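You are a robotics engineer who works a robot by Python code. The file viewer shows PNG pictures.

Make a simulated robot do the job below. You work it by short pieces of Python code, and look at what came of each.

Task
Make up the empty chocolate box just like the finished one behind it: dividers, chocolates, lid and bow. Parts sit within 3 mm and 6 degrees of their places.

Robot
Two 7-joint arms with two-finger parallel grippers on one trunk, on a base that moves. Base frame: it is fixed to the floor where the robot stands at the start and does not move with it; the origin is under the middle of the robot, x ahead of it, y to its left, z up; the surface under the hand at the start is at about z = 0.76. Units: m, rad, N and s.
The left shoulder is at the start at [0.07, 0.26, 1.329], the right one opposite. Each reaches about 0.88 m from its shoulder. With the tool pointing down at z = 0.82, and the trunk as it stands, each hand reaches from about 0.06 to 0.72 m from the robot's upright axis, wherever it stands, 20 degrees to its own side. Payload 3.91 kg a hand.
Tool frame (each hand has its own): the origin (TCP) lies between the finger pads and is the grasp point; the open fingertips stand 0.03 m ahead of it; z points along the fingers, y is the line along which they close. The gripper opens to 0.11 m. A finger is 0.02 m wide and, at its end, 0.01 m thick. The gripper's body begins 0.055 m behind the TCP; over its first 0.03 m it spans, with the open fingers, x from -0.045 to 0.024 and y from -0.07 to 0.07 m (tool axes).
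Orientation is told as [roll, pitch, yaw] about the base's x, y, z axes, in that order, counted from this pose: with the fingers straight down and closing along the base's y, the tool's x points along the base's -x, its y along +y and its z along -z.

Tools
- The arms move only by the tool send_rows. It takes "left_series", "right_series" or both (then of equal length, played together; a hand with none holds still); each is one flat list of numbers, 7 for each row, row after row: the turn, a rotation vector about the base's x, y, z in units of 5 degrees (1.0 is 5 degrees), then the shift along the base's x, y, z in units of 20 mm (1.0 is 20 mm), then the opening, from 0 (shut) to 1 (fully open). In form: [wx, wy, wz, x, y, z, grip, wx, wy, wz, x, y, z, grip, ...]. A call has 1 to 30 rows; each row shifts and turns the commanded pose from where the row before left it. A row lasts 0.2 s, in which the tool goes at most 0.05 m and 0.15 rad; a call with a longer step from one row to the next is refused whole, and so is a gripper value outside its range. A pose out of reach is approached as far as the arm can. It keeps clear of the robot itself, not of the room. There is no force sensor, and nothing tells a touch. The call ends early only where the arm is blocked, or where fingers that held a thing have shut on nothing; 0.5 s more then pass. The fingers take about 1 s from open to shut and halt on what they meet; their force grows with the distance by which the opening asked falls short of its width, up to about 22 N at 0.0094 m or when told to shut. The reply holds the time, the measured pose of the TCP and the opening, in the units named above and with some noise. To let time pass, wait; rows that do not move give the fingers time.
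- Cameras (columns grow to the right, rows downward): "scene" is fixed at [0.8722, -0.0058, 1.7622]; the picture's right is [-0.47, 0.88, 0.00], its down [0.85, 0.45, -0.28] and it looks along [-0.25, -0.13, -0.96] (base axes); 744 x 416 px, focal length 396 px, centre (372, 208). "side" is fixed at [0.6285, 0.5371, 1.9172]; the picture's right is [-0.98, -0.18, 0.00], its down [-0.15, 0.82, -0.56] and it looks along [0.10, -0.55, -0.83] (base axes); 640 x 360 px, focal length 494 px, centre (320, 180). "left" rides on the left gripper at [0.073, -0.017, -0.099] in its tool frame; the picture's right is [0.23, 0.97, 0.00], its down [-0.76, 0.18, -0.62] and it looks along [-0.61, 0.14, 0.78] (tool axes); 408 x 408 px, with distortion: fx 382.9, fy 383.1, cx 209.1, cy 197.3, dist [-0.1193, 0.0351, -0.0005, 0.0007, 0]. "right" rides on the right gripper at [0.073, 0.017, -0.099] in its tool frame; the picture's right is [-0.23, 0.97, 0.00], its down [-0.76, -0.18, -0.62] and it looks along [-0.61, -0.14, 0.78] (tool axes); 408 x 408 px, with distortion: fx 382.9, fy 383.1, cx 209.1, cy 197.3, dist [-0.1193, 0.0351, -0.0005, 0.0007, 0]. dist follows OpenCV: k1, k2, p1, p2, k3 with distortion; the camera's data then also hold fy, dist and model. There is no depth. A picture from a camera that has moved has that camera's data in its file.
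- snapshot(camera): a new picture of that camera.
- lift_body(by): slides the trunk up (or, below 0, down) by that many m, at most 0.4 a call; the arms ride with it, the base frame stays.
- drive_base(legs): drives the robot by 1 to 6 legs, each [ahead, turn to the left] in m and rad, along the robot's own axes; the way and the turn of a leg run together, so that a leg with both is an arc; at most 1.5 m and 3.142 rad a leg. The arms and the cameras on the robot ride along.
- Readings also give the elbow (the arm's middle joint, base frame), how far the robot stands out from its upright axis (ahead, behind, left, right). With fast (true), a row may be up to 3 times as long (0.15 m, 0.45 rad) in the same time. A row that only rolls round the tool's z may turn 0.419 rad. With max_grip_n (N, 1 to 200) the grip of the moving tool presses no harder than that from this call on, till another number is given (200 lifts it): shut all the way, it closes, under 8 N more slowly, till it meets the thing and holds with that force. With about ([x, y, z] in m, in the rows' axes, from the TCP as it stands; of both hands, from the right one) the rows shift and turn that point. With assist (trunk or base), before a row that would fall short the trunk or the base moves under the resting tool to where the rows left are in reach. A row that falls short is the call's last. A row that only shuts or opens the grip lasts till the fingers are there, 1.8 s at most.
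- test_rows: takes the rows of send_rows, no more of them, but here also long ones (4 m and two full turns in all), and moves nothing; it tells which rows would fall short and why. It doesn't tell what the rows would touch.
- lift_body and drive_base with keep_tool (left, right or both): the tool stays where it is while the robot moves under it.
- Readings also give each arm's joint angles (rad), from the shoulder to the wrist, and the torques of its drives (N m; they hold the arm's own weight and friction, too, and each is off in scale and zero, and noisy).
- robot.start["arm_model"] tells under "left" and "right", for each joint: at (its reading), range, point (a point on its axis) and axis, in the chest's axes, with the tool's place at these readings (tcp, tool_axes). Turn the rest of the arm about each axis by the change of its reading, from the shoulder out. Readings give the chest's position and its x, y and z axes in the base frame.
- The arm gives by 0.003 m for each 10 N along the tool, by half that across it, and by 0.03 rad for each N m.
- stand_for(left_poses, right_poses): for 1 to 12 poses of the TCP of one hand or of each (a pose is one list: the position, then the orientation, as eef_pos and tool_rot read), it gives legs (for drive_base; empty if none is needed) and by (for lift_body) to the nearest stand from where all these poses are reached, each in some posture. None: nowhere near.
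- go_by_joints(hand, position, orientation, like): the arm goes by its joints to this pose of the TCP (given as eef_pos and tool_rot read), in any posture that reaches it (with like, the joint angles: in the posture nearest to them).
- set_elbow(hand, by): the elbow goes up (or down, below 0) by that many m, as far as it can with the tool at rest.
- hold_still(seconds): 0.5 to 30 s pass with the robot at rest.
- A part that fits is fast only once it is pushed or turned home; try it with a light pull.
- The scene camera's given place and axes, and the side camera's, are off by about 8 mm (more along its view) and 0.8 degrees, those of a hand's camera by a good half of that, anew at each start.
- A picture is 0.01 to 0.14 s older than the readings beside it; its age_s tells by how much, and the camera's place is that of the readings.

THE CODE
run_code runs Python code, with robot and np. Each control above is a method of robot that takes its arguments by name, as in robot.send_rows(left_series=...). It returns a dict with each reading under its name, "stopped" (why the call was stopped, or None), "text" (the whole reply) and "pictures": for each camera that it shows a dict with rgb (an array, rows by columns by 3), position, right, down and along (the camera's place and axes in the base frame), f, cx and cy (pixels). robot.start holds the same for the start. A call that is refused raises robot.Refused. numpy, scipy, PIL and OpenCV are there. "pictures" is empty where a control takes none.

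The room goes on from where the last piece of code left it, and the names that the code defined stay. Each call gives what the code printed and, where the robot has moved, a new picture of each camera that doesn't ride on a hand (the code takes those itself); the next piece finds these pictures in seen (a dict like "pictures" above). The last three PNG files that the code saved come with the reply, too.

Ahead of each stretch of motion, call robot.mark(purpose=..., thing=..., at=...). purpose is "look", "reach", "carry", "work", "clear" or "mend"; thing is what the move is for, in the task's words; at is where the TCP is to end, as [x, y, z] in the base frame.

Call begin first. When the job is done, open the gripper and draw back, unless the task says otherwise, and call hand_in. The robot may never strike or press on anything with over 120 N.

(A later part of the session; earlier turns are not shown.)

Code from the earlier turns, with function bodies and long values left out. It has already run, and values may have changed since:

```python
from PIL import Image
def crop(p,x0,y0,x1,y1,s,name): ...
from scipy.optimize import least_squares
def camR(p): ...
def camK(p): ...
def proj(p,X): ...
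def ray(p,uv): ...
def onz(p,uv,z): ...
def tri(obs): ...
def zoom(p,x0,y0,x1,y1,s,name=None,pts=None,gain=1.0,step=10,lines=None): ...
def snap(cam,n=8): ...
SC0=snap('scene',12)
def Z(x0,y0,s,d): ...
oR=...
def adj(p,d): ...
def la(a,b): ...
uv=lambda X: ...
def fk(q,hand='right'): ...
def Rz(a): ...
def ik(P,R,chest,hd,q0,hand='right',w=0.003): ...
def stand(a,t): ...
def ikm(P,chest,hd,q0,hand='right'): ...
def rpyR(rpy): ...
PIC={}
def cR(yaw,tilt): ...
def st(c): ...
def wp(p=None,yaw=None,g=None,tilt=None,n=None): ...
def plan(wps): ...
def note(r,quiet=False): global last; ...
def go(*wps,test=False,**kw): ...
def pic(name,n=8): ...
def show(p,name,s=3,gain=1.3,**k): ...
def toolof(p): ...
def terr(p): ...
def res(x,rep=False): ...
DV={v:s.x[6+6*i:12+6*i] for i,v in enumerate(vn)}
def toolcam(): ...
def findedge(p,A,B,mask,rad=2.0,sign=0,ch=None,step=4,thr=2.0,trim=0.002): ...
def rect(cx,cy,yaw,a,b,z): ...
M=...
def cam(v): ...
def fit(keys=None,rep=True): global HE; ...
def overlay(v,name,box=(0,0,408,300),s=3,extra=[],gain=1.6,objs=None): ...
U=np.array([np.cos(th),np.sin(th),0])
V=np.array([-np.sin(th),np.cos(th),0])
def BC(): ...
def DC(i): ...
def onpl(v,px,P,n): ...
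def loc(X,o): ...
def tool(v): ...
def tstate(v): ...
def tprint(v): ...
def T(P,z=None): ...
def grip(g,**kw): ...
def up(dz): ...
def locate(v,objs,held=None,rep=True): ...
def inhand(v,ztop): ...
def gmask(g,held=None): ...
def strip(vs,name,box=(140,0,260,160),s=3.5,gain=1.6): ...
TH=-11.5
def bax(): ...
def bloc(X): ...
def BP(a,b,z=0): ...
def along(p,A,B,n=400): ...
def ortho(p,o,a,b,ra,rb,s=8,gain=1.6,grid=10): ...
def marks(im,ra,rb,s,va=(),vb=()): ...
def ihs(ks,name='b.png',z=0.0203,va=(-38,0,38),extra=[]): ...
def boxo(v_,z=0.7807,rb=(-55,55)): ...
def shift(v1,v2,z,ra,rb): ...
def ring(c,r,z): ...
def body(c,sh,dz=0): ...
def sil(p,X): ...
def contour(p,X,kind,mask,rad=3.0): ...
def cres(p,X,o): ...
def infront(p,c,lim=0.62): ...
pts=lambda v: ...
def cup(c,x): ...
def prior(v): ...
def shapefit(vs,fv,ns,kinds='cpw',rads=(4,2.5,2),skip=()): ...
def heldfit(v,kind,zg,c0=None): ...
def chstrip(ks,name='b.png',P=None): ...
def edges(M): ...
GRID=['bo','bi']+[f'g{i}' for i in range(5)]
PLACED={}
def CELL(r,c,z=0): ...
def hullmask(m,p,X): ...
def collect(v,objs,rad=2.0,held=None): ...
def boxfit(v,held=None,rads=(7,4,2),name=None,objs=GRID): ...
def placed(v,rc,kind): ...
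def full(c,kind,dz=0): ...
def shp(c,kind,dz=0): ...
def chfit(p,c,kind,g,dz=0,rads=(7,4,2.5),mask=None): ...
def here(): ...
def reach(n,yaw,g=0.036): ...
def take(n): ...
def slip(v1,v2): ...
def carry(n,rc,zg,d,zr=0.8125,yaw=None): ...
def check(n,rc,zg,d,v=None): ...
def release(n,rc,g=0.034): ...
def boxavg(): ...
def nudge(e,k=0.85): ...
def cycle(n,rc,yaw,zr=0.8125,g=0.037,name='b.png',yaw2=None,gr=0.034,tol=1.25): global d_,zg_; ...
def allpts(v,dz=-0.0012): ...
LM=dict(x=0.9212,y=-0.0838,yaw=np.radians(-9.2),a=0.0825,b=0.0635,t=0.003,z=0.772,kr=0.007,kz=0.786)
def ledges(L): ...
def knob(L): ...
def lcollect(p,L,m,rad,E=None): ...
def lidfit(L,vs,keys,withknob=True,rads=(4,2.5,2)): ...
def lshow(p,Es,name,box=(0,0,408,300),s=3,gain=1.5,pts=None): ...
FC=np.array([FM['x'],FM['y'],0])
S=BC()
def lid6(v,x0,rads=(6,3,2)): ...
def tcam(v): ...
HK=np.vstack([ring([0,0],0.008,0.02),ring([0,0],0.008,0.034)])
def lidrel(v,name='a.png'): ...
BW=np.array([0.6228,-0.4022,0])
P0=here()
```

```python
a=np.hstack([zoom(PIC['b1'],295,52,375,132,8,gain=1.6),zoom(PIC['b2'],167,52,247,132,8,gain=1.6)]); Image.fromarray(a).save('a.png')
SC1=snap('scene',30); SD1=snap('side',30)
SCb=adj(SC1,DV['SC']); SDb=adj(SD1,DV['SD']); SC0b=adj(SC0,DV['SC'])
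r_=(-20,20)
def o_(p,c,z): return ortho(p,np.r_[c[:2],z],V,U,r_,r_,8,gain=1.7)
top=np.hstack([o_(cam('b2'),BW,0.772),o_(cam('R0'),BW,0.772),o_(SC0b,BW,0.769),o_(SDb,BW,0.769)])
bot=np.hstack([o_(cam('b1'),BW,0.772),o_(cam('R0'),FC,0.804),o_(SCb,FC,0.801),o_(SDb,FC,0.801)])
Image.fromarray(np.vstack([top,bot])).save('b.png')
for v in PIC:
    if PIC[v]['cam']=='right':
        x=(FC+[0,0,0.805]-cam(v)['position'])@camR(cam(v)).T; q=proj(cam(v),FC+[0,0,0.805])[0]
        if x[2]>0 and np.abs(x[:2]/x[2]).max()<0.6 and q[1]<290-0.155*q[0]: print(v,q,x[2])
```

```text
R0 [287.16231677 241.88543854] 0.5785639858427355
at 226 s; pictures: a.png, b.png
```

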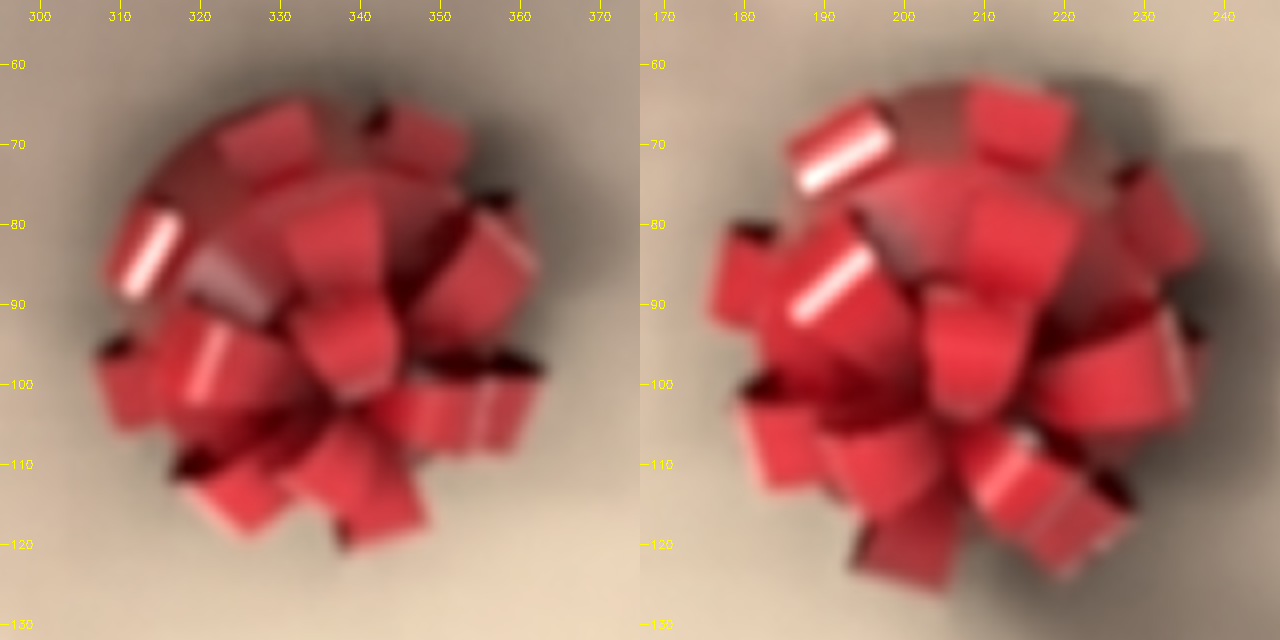

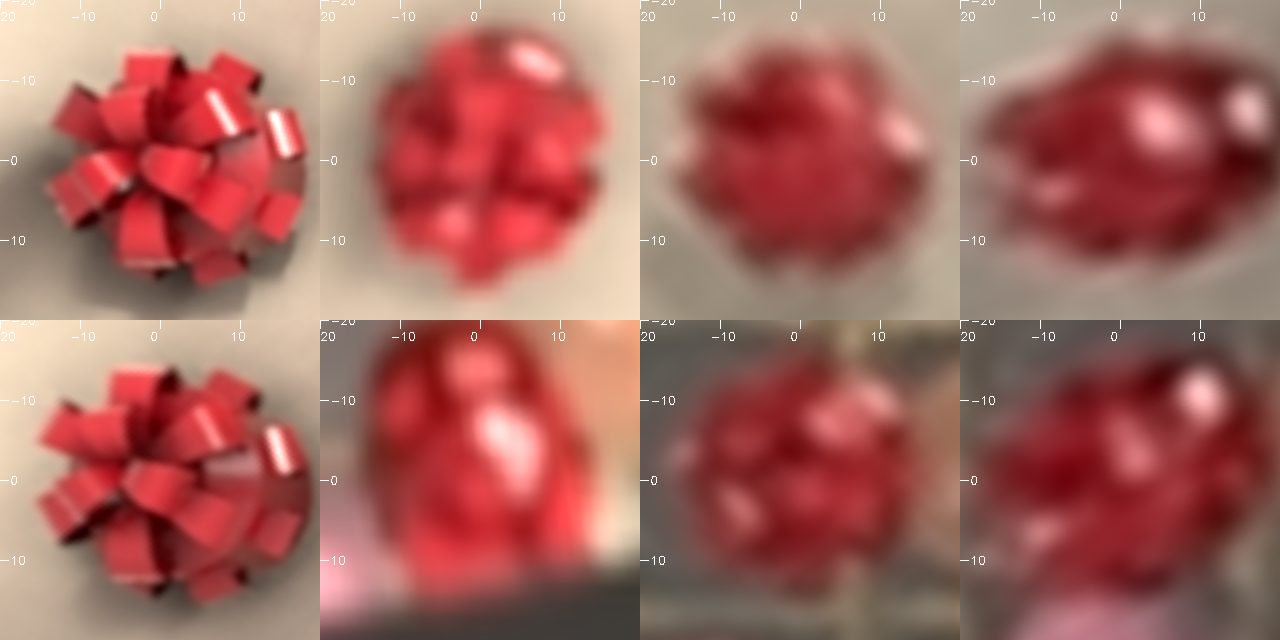

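```python
for v,pp in [('b2',[(198,64.2),(203,62.5),(207,62)]),('b1',[(309.3,81),(313,74.5),(319,69),(324,66)])]:
    print(v,loc(onz(cam(v),pp,0.7597),BW).tolist())
tips={'b2':[(190,66.5),(215,62.5),(234,77),(224.5,120.5),(199.5,125),(180.8,107.5),(176.5,86)],'b1':[(309.5,83),(327,66),(349,66.5),(361,104),(343.5,119.5),(321,115),(308.5,101)]}
for z in(0.764,0.767,0.770):
    for v in tips:
        X=onz(cam(v),tips[v],z); s=least_squares(lambda c:np.hypot(X[:,0]-c[0],X[:,1]-c[1])-c[2],np.r_[BW[:2],0.013]); print(z,v,loc(np.r_[s.x[:2],0],BW)[0][:2],round(s.x[2]*1000,1),np.round(s.fun*1000,1))
    print('  R0',loc(onz(cam('R0'),(175.7,95.5),z),BW))
tprint('b2'); print(loc(tool('b2')[0],BW))
```

```text
b2 [[-1.3, 13.8, 759.7], [1.2, 14.1, 759.7], [3.2, 13.9, 759.7]]
b1 [[-6.0, 12.2, 759.7], [-2.0, 13.4, 759.7], [2.3, 13.1, 759.7], [5.2, 12.3, 759.7]]
0.764 b2 [ 0.2 -1.2] 16.5 [ 0.6  0.5 -0.8 -0.   0.9 -1.  -0.2]
0.764 b1 [-0.1 -3.1] 16.7 [ 0.7  0.7 -1.  -0.1  1.3 -1.3 -0.4]
  R0 [[  3.    0.3 764. ]]
0.767 b2 [0.5 0.1] 16.2 [ 0.6  0.5 -0.8 -0.   0.9 -1.  -0.2]
0.767 b1 [ 0.3 -1.5] 16.5 [ 0.7  0.7 -1.  -0.1  1.3 -1.2 -0.3]
  R0 [[  1.7   0.6 767. ]]
0.77 b2 [0.9 1.3] 15.9 [ 0.5  0.4 -0.7 -0.   0.9 -1.  -0.2]
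0.77 b1 [0.6 0.1] 16.2 [ 0.7  0.7 -1.  -0.1  1.2 -1.2 -0.3]
  R0 [[  0.3   0.9 770. ]]
b2 true [ 622.1 -401.7  840.2] yaw -101.57 off [ 0.8  0.1 -1.1] rot off deg [ 0.29  0.15 -0.07]
[[ -0.8   0.4 840.2]]
at 226 s; pictures: none, as the robot has not moved
```

```python
BW2=BW+0.0006*U+0.0007*V; OFF=np.array([0.0011,-0.0003,-0.0013])
go(wp(T(BW2,0.812),n=3),wp(T(BW2,0.794),n=4),wp(n=1)); pic('b3'); DV['b3']=prior('b3'); tprint('b3'); print(loc(tool('b3')[0],BW2))
_=zoom(PIC['b3'],135,75,275,195,8,'a.png',gain=1.6,pts=proj(cam('b3'),ring(BW2,0.013,0.7597))[::2])
```

```text
t 227.6 pos [0.6247, -0.4019, 0.7934] err mm [ 2.3 -0.6 -1.9] rot err mrad [ 3.  3. -2.] open 0.0416 stopped None 
   q [0.881, 0.785, 2.344, 1.19, 1.171, -0.34, -1.447] tau [6.9, 12.85, -4.45, 2.36, -0.06, -0.24, -0.11] elbow [ 0.6923 -0.0569  1.153 ] chest z 1.3292
b3 true [ 623.9 -401.7  793.8] yaw -101.65 off [ 1.5 -0.3 -1.5] rot off deg [ 0.19  0.16 -0.15]
[[  0.4   0.1 793.8]]
at 228 s; pictures: scene, side, a.png
```

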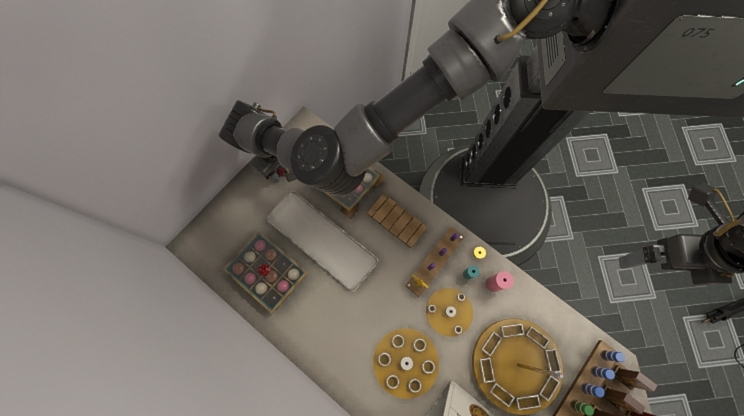

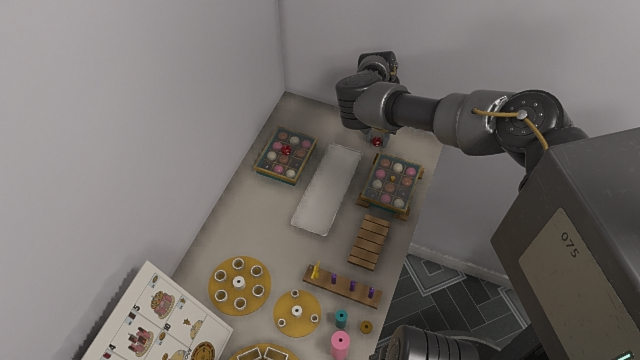

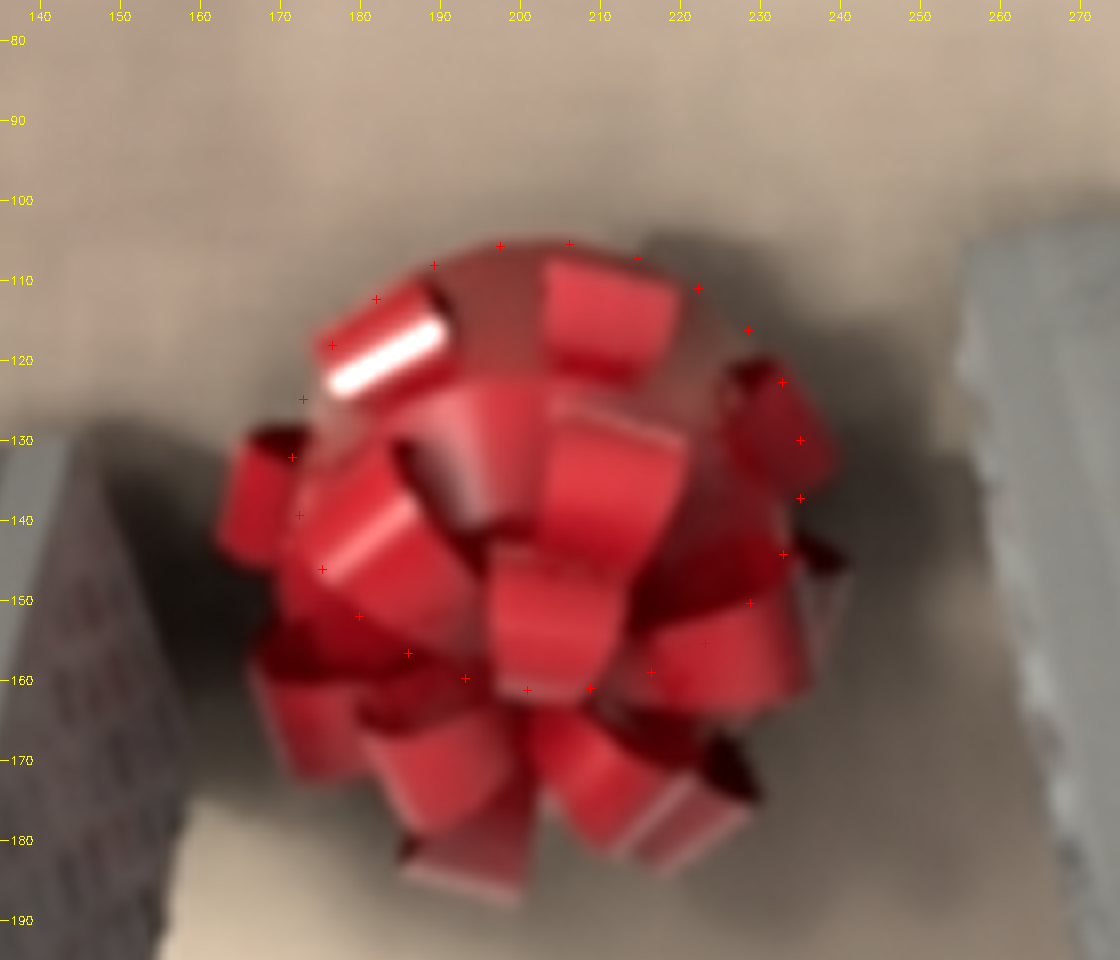

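```python
grip(0,max_grip_n=15); pic('b4'); DV['b4']=prior('b4'); tprint('b4')
_=zoom(PIC['b4'],135,75,275,195,8,'a.png',gain=1.8)
```

```text
t 229.0 pos [0.6247, -0.4021, 0.7938] err mm [ 2.3 -0.8 -1.5] rot err mrad [ 1.  3. -2.] open 0.026 stopped None 
   q [0.881, 0.784, 2.344, 1.192, 1.169, -0.342, -1.447] tau [7.03, 13.62, -3.63, 2.06, -0.06, -0.22, -0.1] elbow [ 0.6933 -0.0535  1.1534] chest z 1.3292
b4 true [ 623.7 -401.8  793.8] yaw -101.68 off [ 1.2 -0.5 -1.5] rot off deg [ 0.07  0.16 -0.18]
at 229 s; pictures: scene, side, a.png
```

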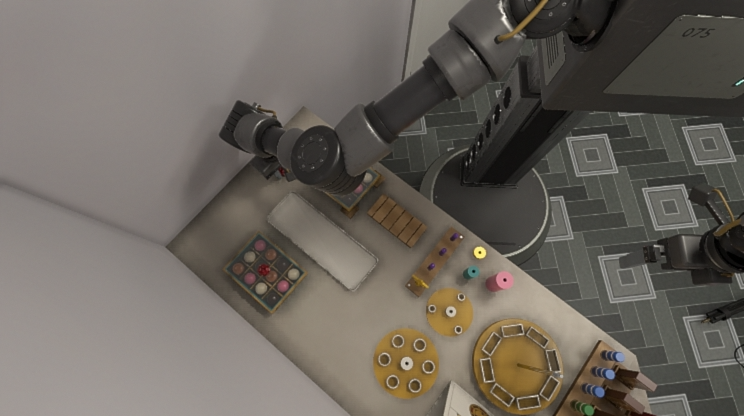

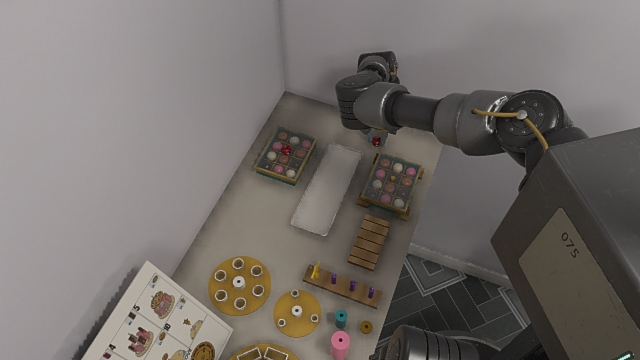

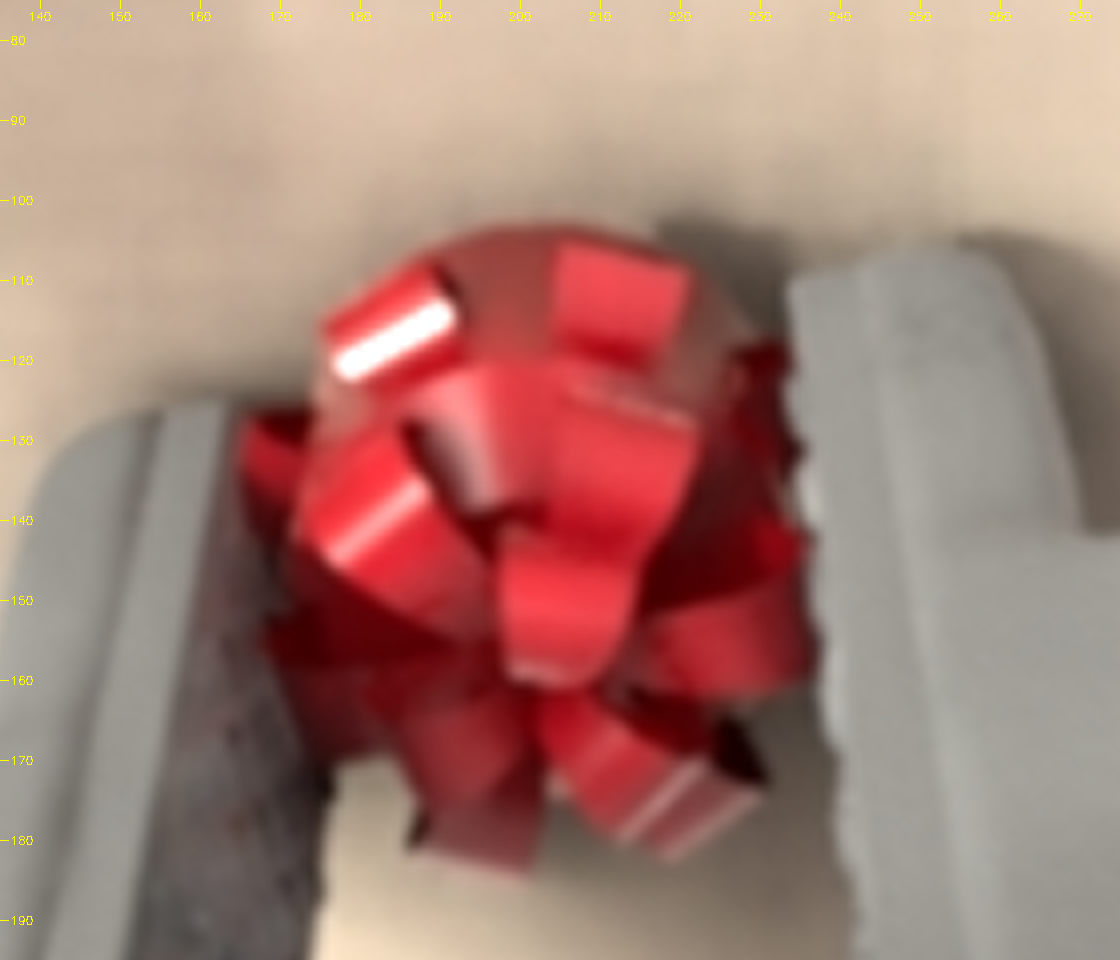

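```python
tc=toolcam()
bot=[(190,106.8),(196,103.8),(203,102.6),(210,103.2),(217,106),(224,111),(228,115.5)]; side=[(175,120),(173.5,128),(171.8,138)]; topa=[(186,123.5),(191,121.3),(197,120),(203,119.8)]
def f(x):
    r=[np.hypot(*(onz(tc,bot,0.0341)[:,:2]-x[:2]).T)-x[2],np.hypot(*(onz(tc,topa,x[3])[:,:2]-x[:2]).T)-x[2]]
    d=ray(tc,side)[:,:2]; d/=np.linalg.norm(d,axis=1,keepdims=True); w=x[:2]-tc['position'][:2]; r.append(np.abs(d[:,0]*w[1]-d[:,1]*w[0])-x[2]); return np.concatenate(r)
s=least_squares(f,[0,0,0.0125,0.022]); print(np.round(s.x*1000,2),np.round(s.fun*1000,2))
c3=[(186.5,110),(174,118.5),(203.5,107),(220.5,111),(240.5,133),(230.5,175),(217.5,184),(200,188.5),(185,184),(173,172.5),(162,142.5),(197.5,162),(221,130)]
c2=[(195,63.5),(185,70.5),(208.5,61.5),(221.5,64.5),(237.3,83),(229,115.5),(219.5,124.5),(205,126.3),(193,123),(183,113.5),(175.3,91.5),(203.5,103),(221.8,79)]
for a,b in zip(c3,c2):
    X,e=tri([(cam('b3'),np.array(a)),(cam('b2'),np.array(b))]); print(loc(X,BW2)[0],e[0])
```

```text
[ 1.85  0.11 11.93 20.34] [-0.41 -0.01  0.18  0.23  0.05 -0.08 -0.08  0.04  0.06  0.   -0.09 -0.08  0.05  0.13]
[ -1.8  17.7 771.5] [-0.2 -0. ]
[ -7.1  15.6 771.9] [-0.2 -0.1]
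[  4.2  16.7 769.9] [-0.1 -0. ]
[  9.9  14.4 771.3] [-0.3 -0. ]
[ 15.3   4.4 772.1] [-0.3  0. ]
[  8.9  -6.  782.7] [-0.6  0. ]
[  3.2 -10.9 780.1] [-0. -0.]
[ -3.   -7.7 785.1] [-0.4 -0. ]
[ -8.2  -5.6 783.4] [-0.4 -0.1]
[-11.7  -0.8 781.5] [-0.8 -0.1]
[-14.5   6.3 770.7] [0. 0.]
[ -0.9   3.9 785.2] [-0.3 -0. ]
[  8.9   9.5 776.2] [-0.4 -0. ]
at 229 s; pictures: none, as the robot has not moved
```

```python
BX=0.0018; K0=BP(-0.0001,-0.0003); S=K0-BX*V; P0=here(); OFF=np.array([0.0012,-0.0004,-0.0014])
robot.mark(purpose='carry',thing='bow',at=(S+[0,0,0.8258]).tolist())
go(wp(up(0.008),n=1),wp(T(0.95*P0+0.05*S,0.836),n=3),wp(T(0.5*(P0+S),0.862),n=4),wp(T(S,0.852),n=4),wp(T(S,0.8415),n=3),wp(n=1))
LB={**LM,'x':K0[0],'y':K0[1],'yaw':M['byaw']+np.pi/2-0.005,'z':0.7917,'kz':0.803}
HB=np.vstack([ring([BX,0],0.017,0.012),ring([BX,0],0.015,0.035)])
def bowrel(v,name='a.png'):
    DV[v]=prior(v); lidfit(LB,[v],['x','y','yaw'],False,rads=(4,2.5,2)); P,Rt=tool(v); c=P+Rt@[BX,0.0001,0.0341]; e=loc(c,np.array([LB['x'],LB['y'],0]))[0]; print('  cap foot rel. knob',e); tprint(v)
    if name: lshow(cam(v),ledges(LB).values(),name,pts=sil(cam(v),knob(LB))[12:])
    boxfit(v,HB,rads=(3,2,2),objs=GRID[1:]); P,Rt=tool(v); print('  cap foot in box',bloc(P+Rt@[BX,0.0001,0.0341])[0]); return e
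pic('b5',10); e=bowrel('b5'); chstrip(['b4','b5'])
```

```text
t 232.3 pos [0.5635, -0.2555, 0.8414] err mm [ 0.5 -0.2 -1.5] rot err mrad [ 1.  3. -2.] open 0.0261 stopped None 
   q [1.127, 0.555, 2.313, 1.958, 1.248, -0.527, -1.922] tau [9.22, 5.98, -4.07, 2.99, -0.01, -0.24, 0.0] elbow [0.7288 0.0491 1.1786] chest z 1.3296
{'x': (564.44, 0.5), 'y': (-253.38, 0.6), 'yaw': (78.26, 1.5)} [array([ 0. ,  0. , -0. ,  0.2, -0.1, -0.1])]
  cap foot rel. knob [ -0.4  -0.1 807.1]
b5 true [ 563.6 -255.2  841.2] yaw -101.67 off [ 0.6  0.1 -1.7] rot off deg [ 0.07  0.13 -0.17]
   b5 304 med 0.34 box [ 564.3 -252.4] -11.89 off [ 0.6  0.2 -1.8] tool in box [ -0.1  -2.7 841.1] yaw rel -89.78
  cap foot in box [ -0.1  -0.9 807. ]
at 232 s; pictures: scene, side, a.png, b.png
```

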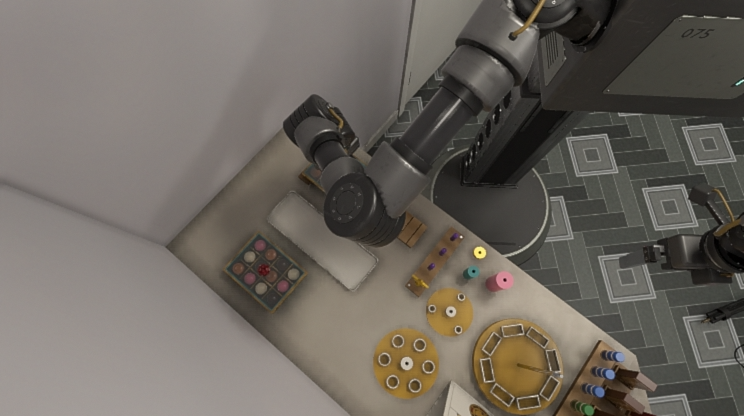

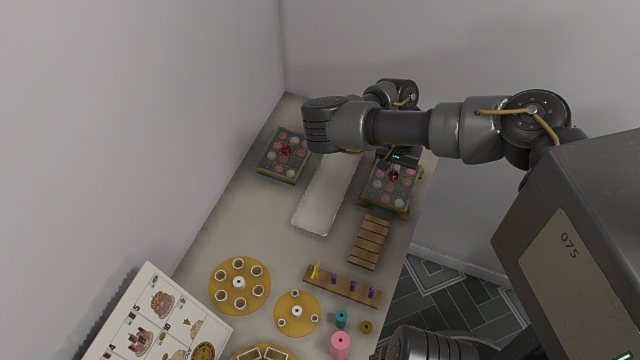

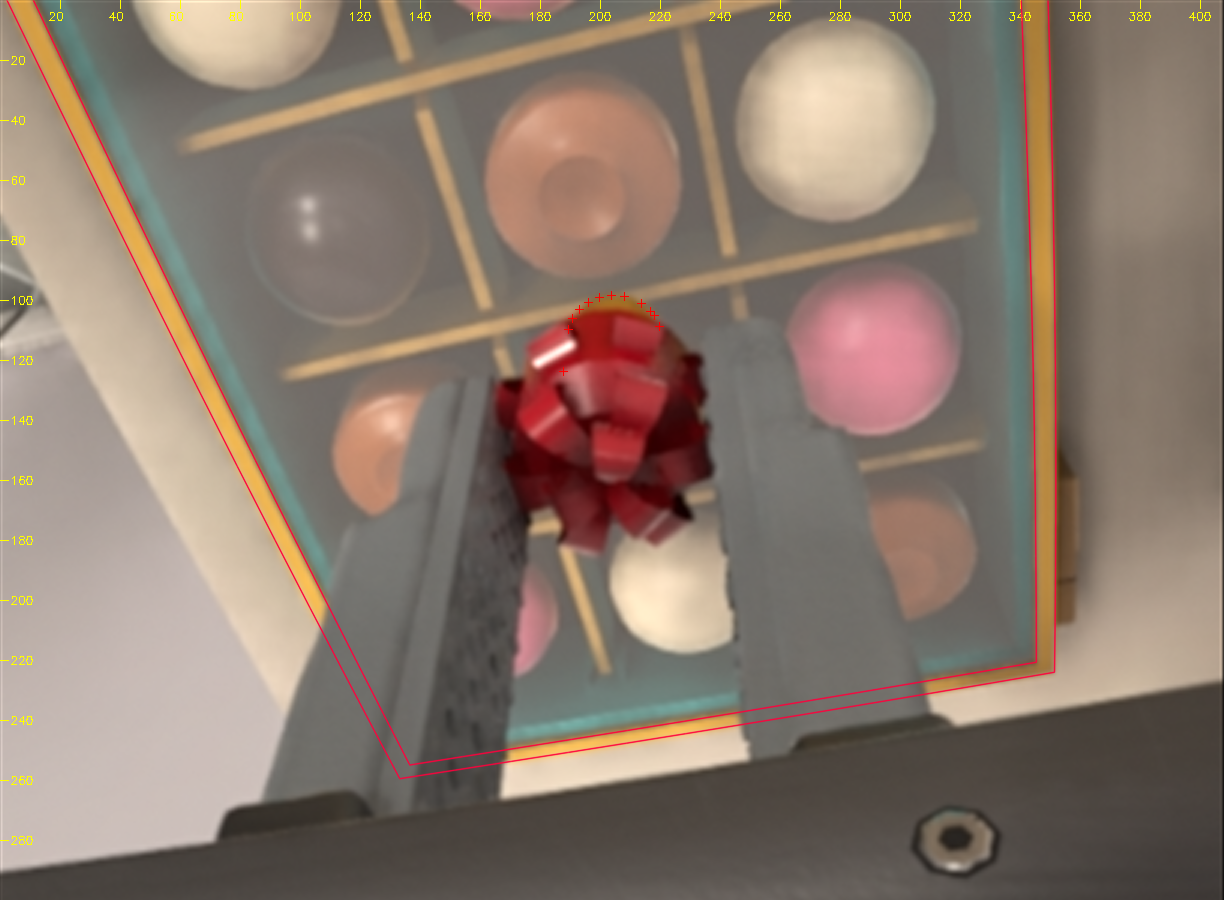

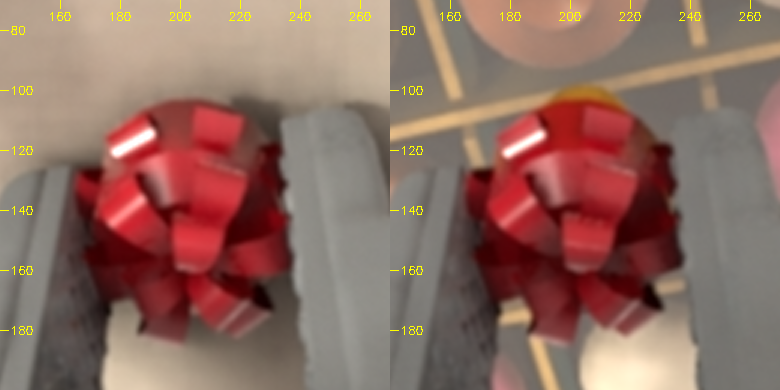

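```python
go(wp(up(-0.002)+0.0002*U-0.0001*V,n=2),wp(up(-0.008)+0.0002*U-0.0001*V,n=4))
pic('b6',8); e=bowrel('b6',None); chstrip(['b4','b5','b6'])
```

```text
t 233.9 pos [0.5634, -0.2557, 0.8333] err mm [ 0.2 -0.3 -1.6] rot err mrad [ 1.  3. -2.] open 0.0261 stopped None 
   q [1.112, 0.548, 2.328, 1.936, 1.234, -0.538, -1.895] tau [8.89, 6.31, -4.43, 3.24, -0.04, -0.16, -0.06] elbow [0.7243 0.0529 1.1723] chest z 1.3296
{'x': (563.97, 0.5), 'y': (-253.33, 0.6), 'yaw': (78.28, 1.5)} [array([ 0. , -0.1,  0.1,  0. , -0.1, -0.1])]
  cap foot rel. knob [  0.1  -0.5 799.3]
b6 true [ 563.6 -255.6  833.4] yaw -101.66 off [ 0.4 -0.2 -1.5] rot off deg [ 0.08  0.15 -0.16]
   b6 297 med 0.31 box [ 564.2 -252.5] -11.76 off [ 0.4 -0.  -1.6] tool in box [ -0.   -3.  833.3] yaw rel -89.9
  cap foot in box [ -0.   -1.1 799.2]
at 234 s; pictures: scene, side, b.png
```

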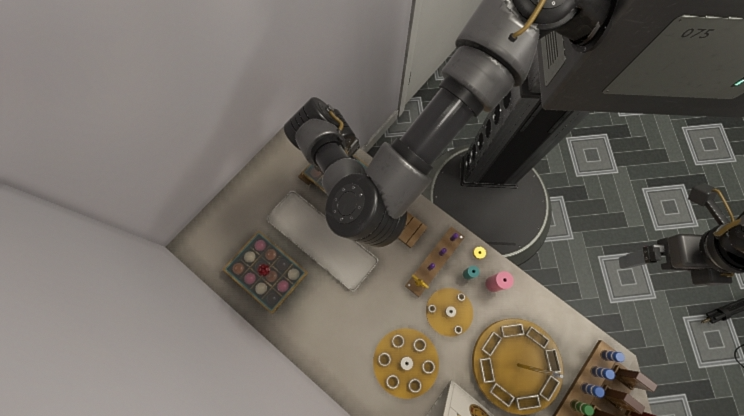

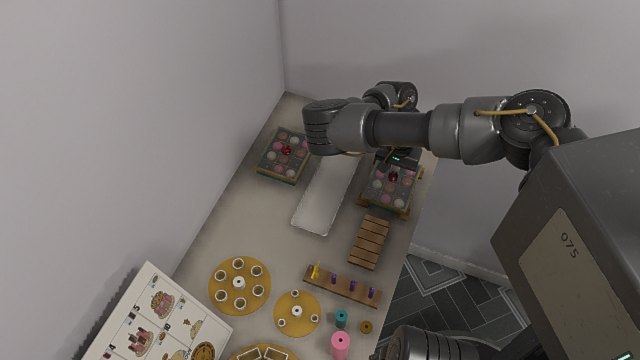

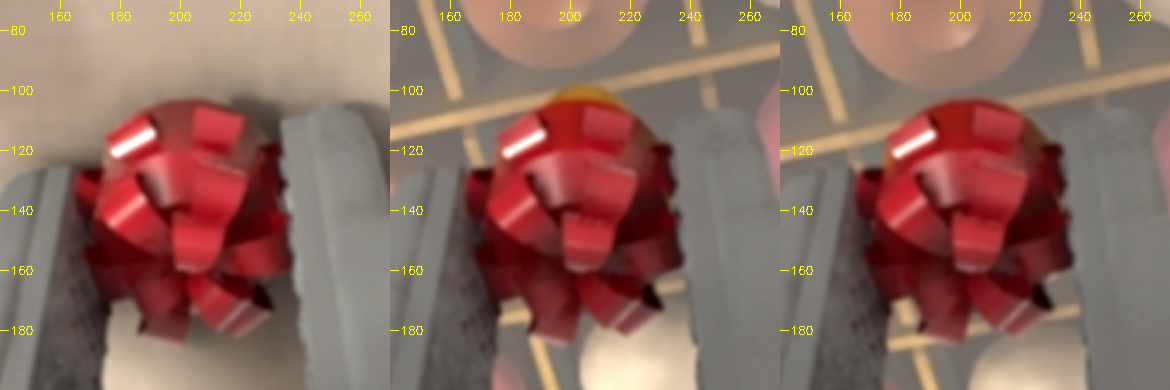

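```python
robot.mark(purpose='work',thing='bow',at=(S+[0,0,0.8255]).tolist())
go(wp(up(-0.004)+0.0004*V,n=2),wp(up(-0.0108)+0.0004*V,n=5),wp(n=1))
pic('b7',8); e=bowrel('b7',None); chstrip(['b5','b6','b7'])
```

```text
t 235.6 pos [0.5635, -0.2555, 0.8268] err mm [ 0.2 -0.5  2.7] rot err mrad [-1.  2. -4.] open 0.0261 stopped None 
   q [1.094, 0.541, 2.342, 1.915, 1.22, -0.55, -1.871] tau [8.57, 5.93, -2.05, 2.48, -0.03, 0.26, -0.13] elbow [0.7188 0.0527 1.1652] chest z 1.3287
{'x': (554.22, 0.5), 'y': (-301.32, 0.5), 'yaw': (78.29, 1.6)} [array([-0. ,  0.9, -1.1, -0.4, -0.1, -0.1])]
  cap foot rel. knob [  0.3  49.1 792.5]
b7 true [ 563.9 -255.   826.6] yaw -101.71 off [0.6 0.  2.5] rot off deg [-0.1   0.13 -0.21]
   b7 280 med 0.3 box [ 564.5 -252.4] -11.78 off [0.6 0.1 2.5] tool in box [ -0.1  -2.5 826.6] yaw rel -89.93
  cap foot in box [ -0.1  -0.8 792.5]
at 236 s; pictures: scene, side, b.png
```

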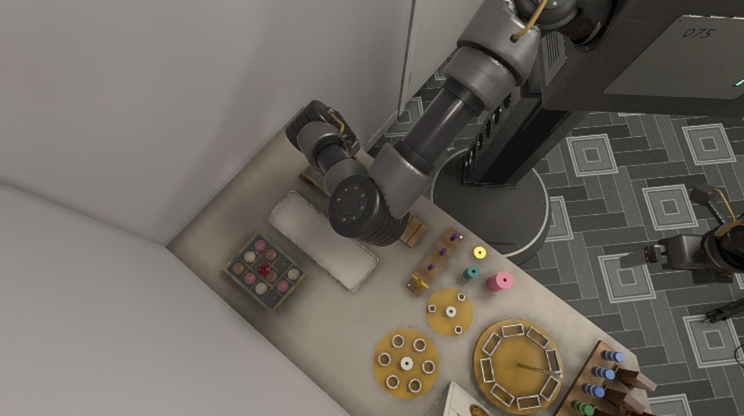

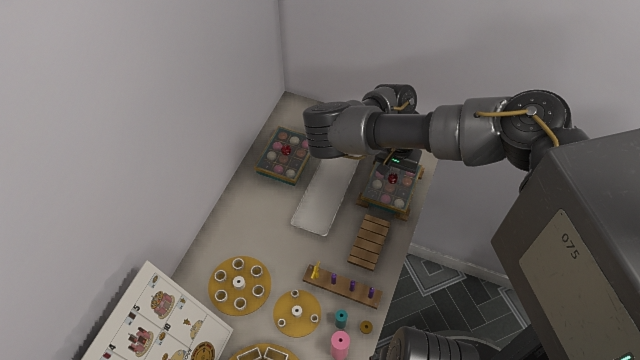

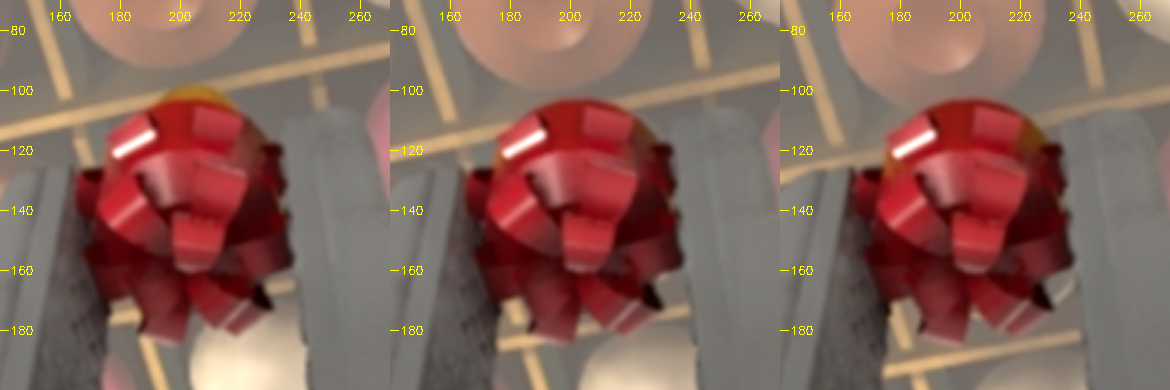

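```python
LB.update(x=0.5642,y=-0.2533)
go(wp(up(-0.003),n=3),wp(n=1),max_grip_n=200)
pic('b8',8); boxfit('b8',HB,rads=(3,2,2),objs=GRID[1:]); chstrip(['b6','b7','b8'])
```

```text
t 236.5 pos [0.5633, -0.2554, 0.8267] err mm [ 0.  -0.4  5.6] rot err mrad [-5. -3. -2.] open 0.0257 stopped None 
   q [1.093, 0.541, 2.344, 1.913, 1.218, -0.553, -1.869] tau [7.73, 5.1, -1.25, 1.73, -0.11, 0.42, -0.1] elbow [0.7219 0.0538 1.1662] chest z 1.3285
   b8 281 med 0.32 box [ 564.5 -252.5] -11.77 off [0.3 0.1 5.3] tool in box [ -0.4  -2.5 826.4] yaw rel -89.91
at 237 s; pictures: scene, side, b.png
```

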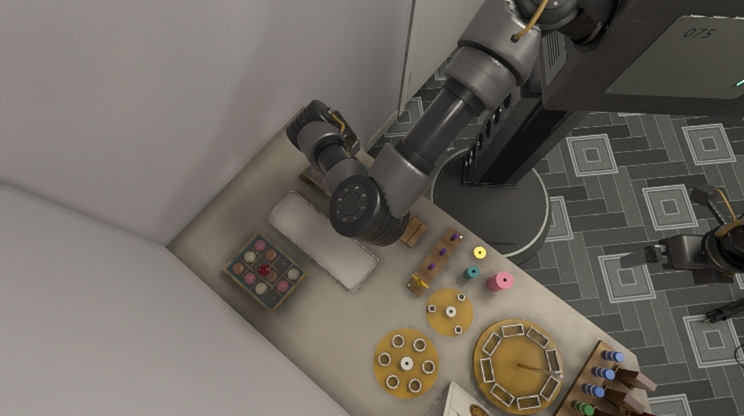

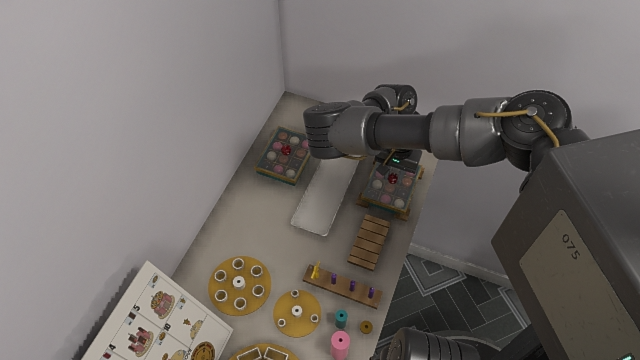

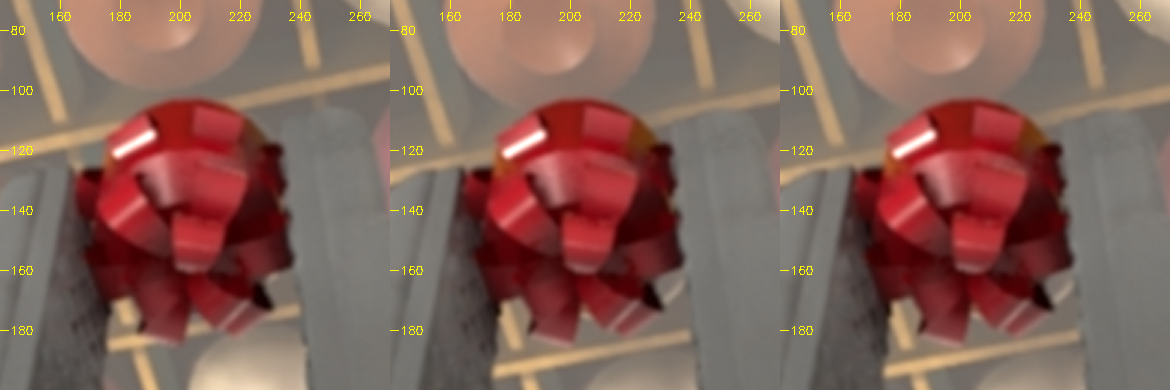

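```python
E_=BP(0.14,0.05,1.04)
robot.mark(purpose='clear',thing='bow',at=E_.tolist())
go(wp(up(0.0062),n=3)); grip(0.046)
pic('b9',6); boxfit('b9',HB,rads=(3,2,2),objs=GRID[1:]); chstrip(['b7','b8','b9'])
go(wp(up(0.04),n=3),wp(T(E_),-88.5,g=0.11,n=8))
pic('end',16); DV['end']=prior('end'); show(PIC['end'],'a.png',gain=1.4)
SC2=snap('scene',12); _=zoom(SC2,215,130,390,320,6,'c.png',gain=1.8)
```

```text
t 237.4 pos [0.5633, -0.2554, 0.8268] err mm [ 0.  -0.4 -0.5] rot err mrad [-2. -2. -2.] open 0.0257 stopped None 
   q [1.096, 0.541, 2.342, 1.92, 1.222, -0.552, -1.874] tau [9.31, 5.91, -4.12, 3.71, -0.03, -0.01, -0.06] elbow [0.7208 0.0569 1.1653] chest z 1.3301
t 237.9 pos [0.5634, -0.2552, 0.8259] err mm [ 0.1 -0.2 -1.4] rot err mrad [-3.  2. -3.] open 0.0458 stopped None 
   q [1.094, 0.539, 2.344, 1.918, 1.22, -0.552, -1.871] tau [9.19, 6.55, -4.27, 3.41, -0.01, -0.06, -0.04] elbow [0.7208 0.0569 1.1653] chest z 1.3278
   b9 299 med 0.31 box [ 564.2 -252.6] -11.72 off [ 0.4 -0.1 -1.4] tool in box [ -0.1  -2.5 825.9] yaw rel -89.98
t 240.7 pos [0.7126, -0.2327, 1.0404] err mm [ 2.1 -1.  -1. ] rot err mrad [ 1.  1. -4.] open 0.1099 stopped None 
   q [1.773, 0.372, 1.817, 2.037, 1.204, 0.031, -1.97] tau [14.43, -2.57, -5.08, -0.82, 0.01, -0.23, -0.1] elbow [0.7484 0.1346 1.3898] chest z 1.3295
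at 241 s; pictures: scene, side, b.png, a.png, c.png
```

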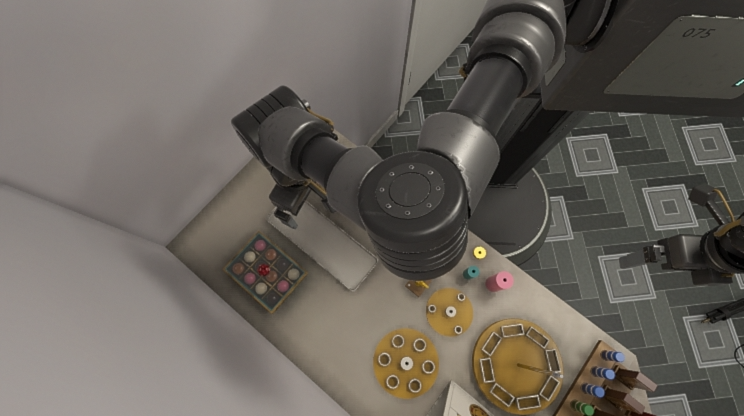

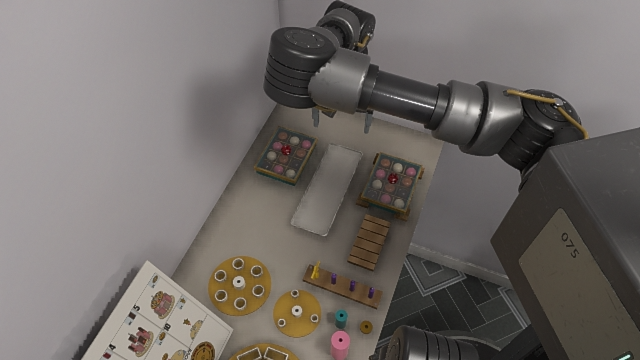

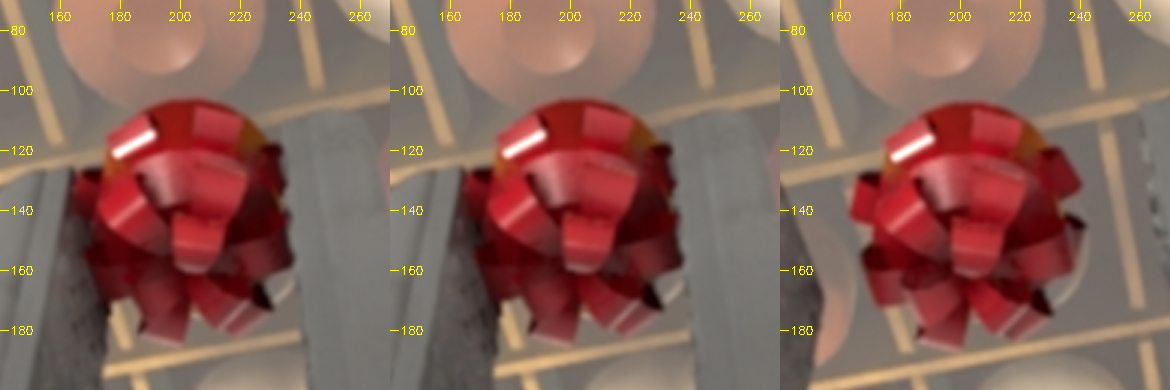

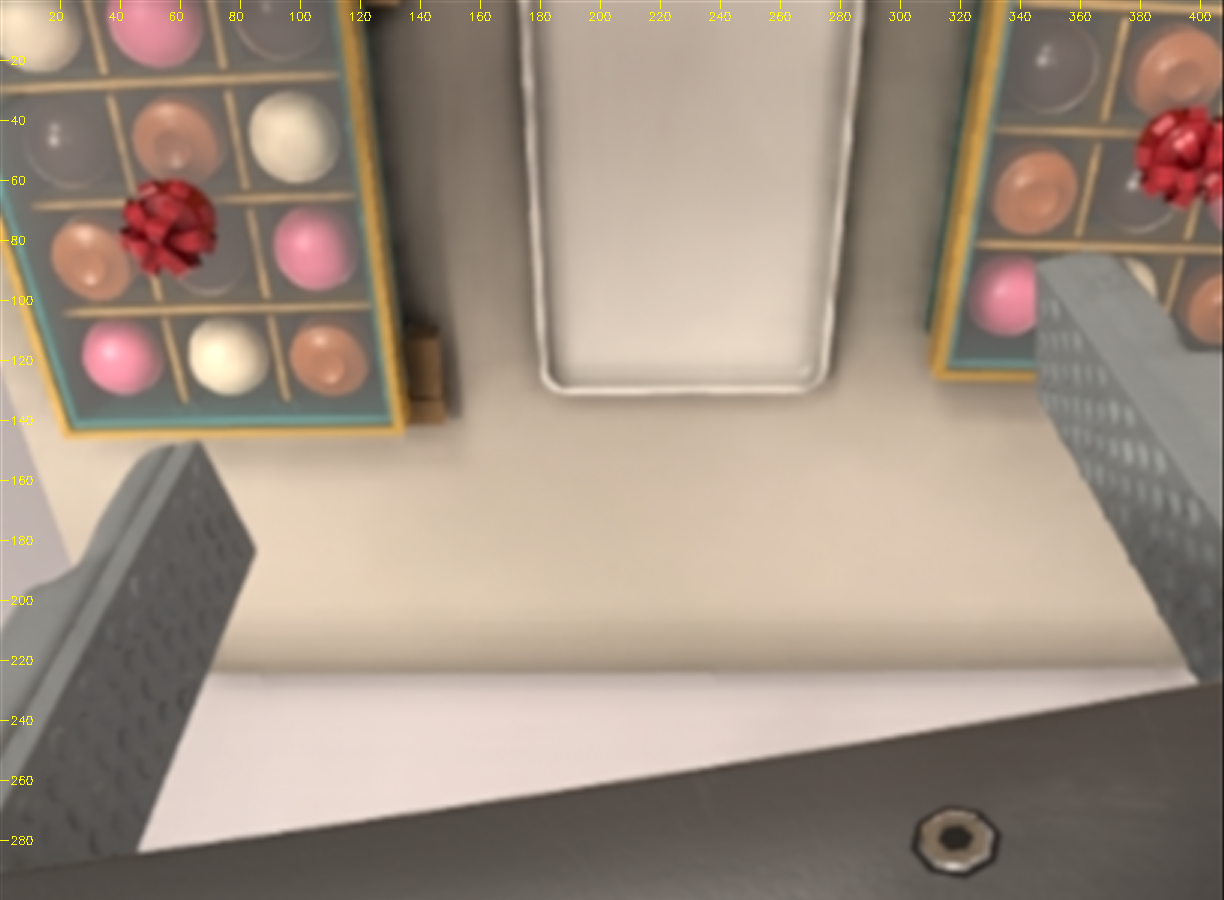

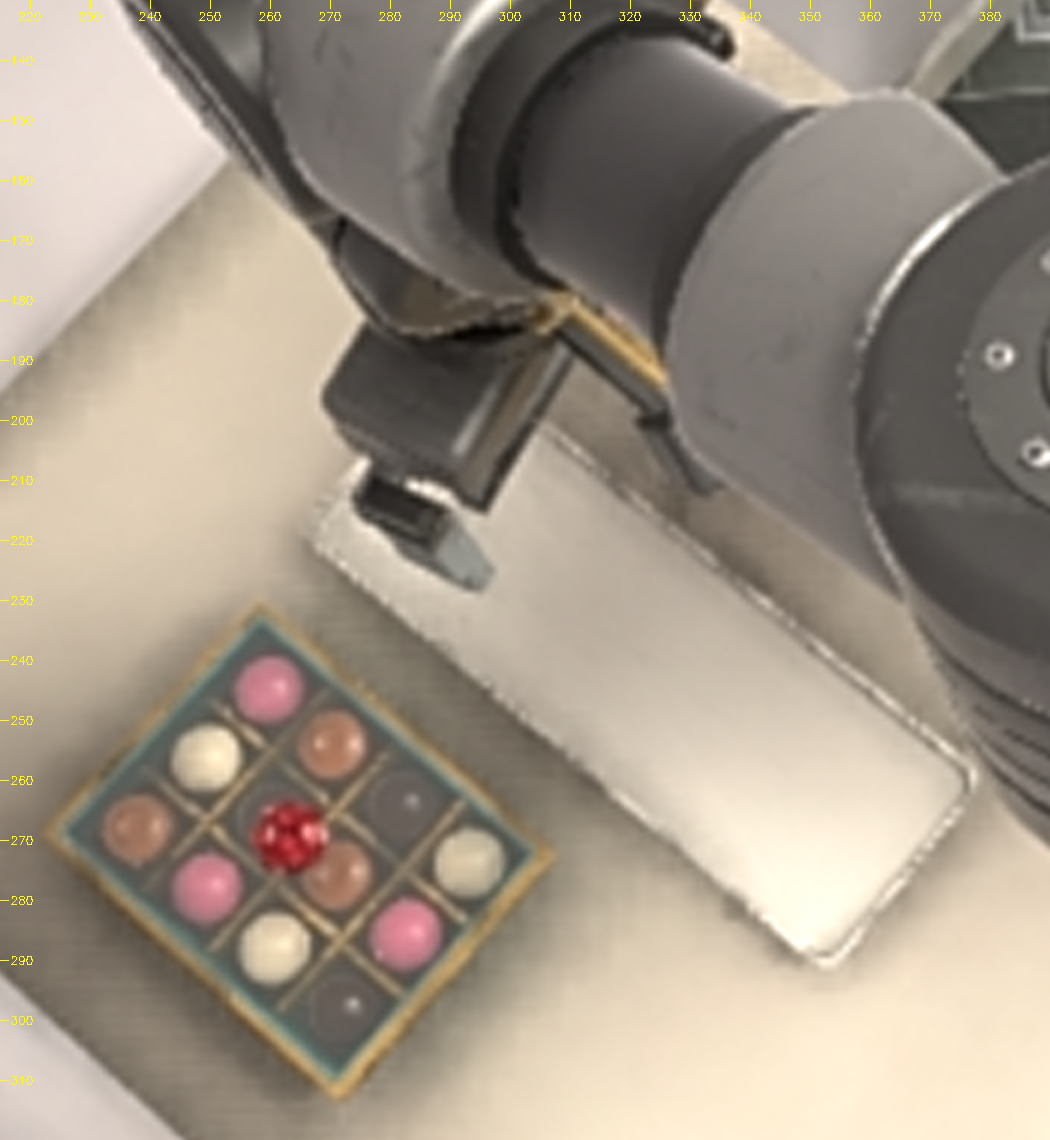

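```python
def oo(v,c,z): return ortho(cam(v),np.r_[c[:2],z],V,U,(-22,22),(-22,22),9,gain=1.7)
K1=np.array([0.5642,-0.2533,0])
Image.fromarray(np.hstack([oo('b9',K1,0.806),oo('end',K1,0.806),oo('end',FC,0.806)])).save('a.png')
for v,h in(('l5',HK),('l9',HK),('b5',HB),('b9',HB)):
    boxfit(v,h,rads=(3,2,2),objs=GRID[1:]); out={}
    for rc,k in sorted(PLACED.items()):
        if k=='d' or not infront(cam(v),CELL(*rc)): continue
        try:
            c,n_,e=chfit(cam(v),CELL(*rc),k,0,-0.0012,rads=(5,3,2),mask=gmask(PIC[v]['r']['right_opening'],h))
            if n_>=12: out[rc]=np.round(bloc(c)[0][:2]-bloc(CELL(*rc))[0][:2],1).tolist()
        except Exception as ex: pass
    print(out)
    if v=='l9': zoom(PIC[v],0,0,408,280,3,'b.png',gain=1.5,pts=allpts(v),step=20)
_=zoom(snap('side',12),245,115,435,230,6.5,'c.png',gain=1.8)
```

```text
l5 384 med 0.42 box [ 564.4 -253.7] -11.76 off [ 0.9 -0.1 -1.7] tool in box [ -0.8   0.4 839.1] yaw rel -179.9
{(0, 0): [-0.8, 0.7], (0, 3): [-0.8, -0.1], (1, 0): [0.2, -0.3], (1, 2): [-0.1, 1.2], (1, 3): [-0.1, -0.3], (2, 1): [0.6, 1.1], (2, 2): [-0.7, 0.0]}
   l9 401 med 0.39 box [ 564.6 -253.6] -11.54 off [ 0.7 -0.3 -1.1] tool in box [  0.2  -0.  824.7] yaw rel -180.06
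{(0, 0): [-0.8, 0.7], (1, 0): [0.2, -0.2], (1, 3): [0.0, -0.1], (2, 0): [-0.4, -0.4], (2, 1): [0.7, 1.1], (2, 2): [-0.9, 0.2]}
   b5 303 med 0.34 box [ 564.3 -252.4] -11.89 off [ 0.6  0.2 -1.8] tool in box [ -0.1  -2.7 841.1] yaw rel -89.78
{(1, 2): [0.3, 0.0], (2, 1): [0.6, 0.8], (2, 2): [-0.9, 0.1]}
   b9 300 med 0.3 box [ 564.2 -252.6] -11.72 off [ 0.4 -0.1 -1.4] tool in box [ -0.1  -2.5 825.9] yaw rel -89.98
numpy/_core/fromnumeric.py:3860: RuntimeWarning: Mean of empty slice.
  return _methods._mean(a, axis=axis, dtype=dtype,
numpy/_core/_methods.py:144: RuntimeWarning: invalid value encountered in scalar divide
  ret = ret.dtype.type(ret / rcount)
{(0, 0): [-0.8, -0.3], (1, 0): [0.4, -1.1], (1, 2): [0.4, 0.0], (2, 2): [-0.7, -0.2]}
at 241 s; pictures: a.png, b.png, c.png
```

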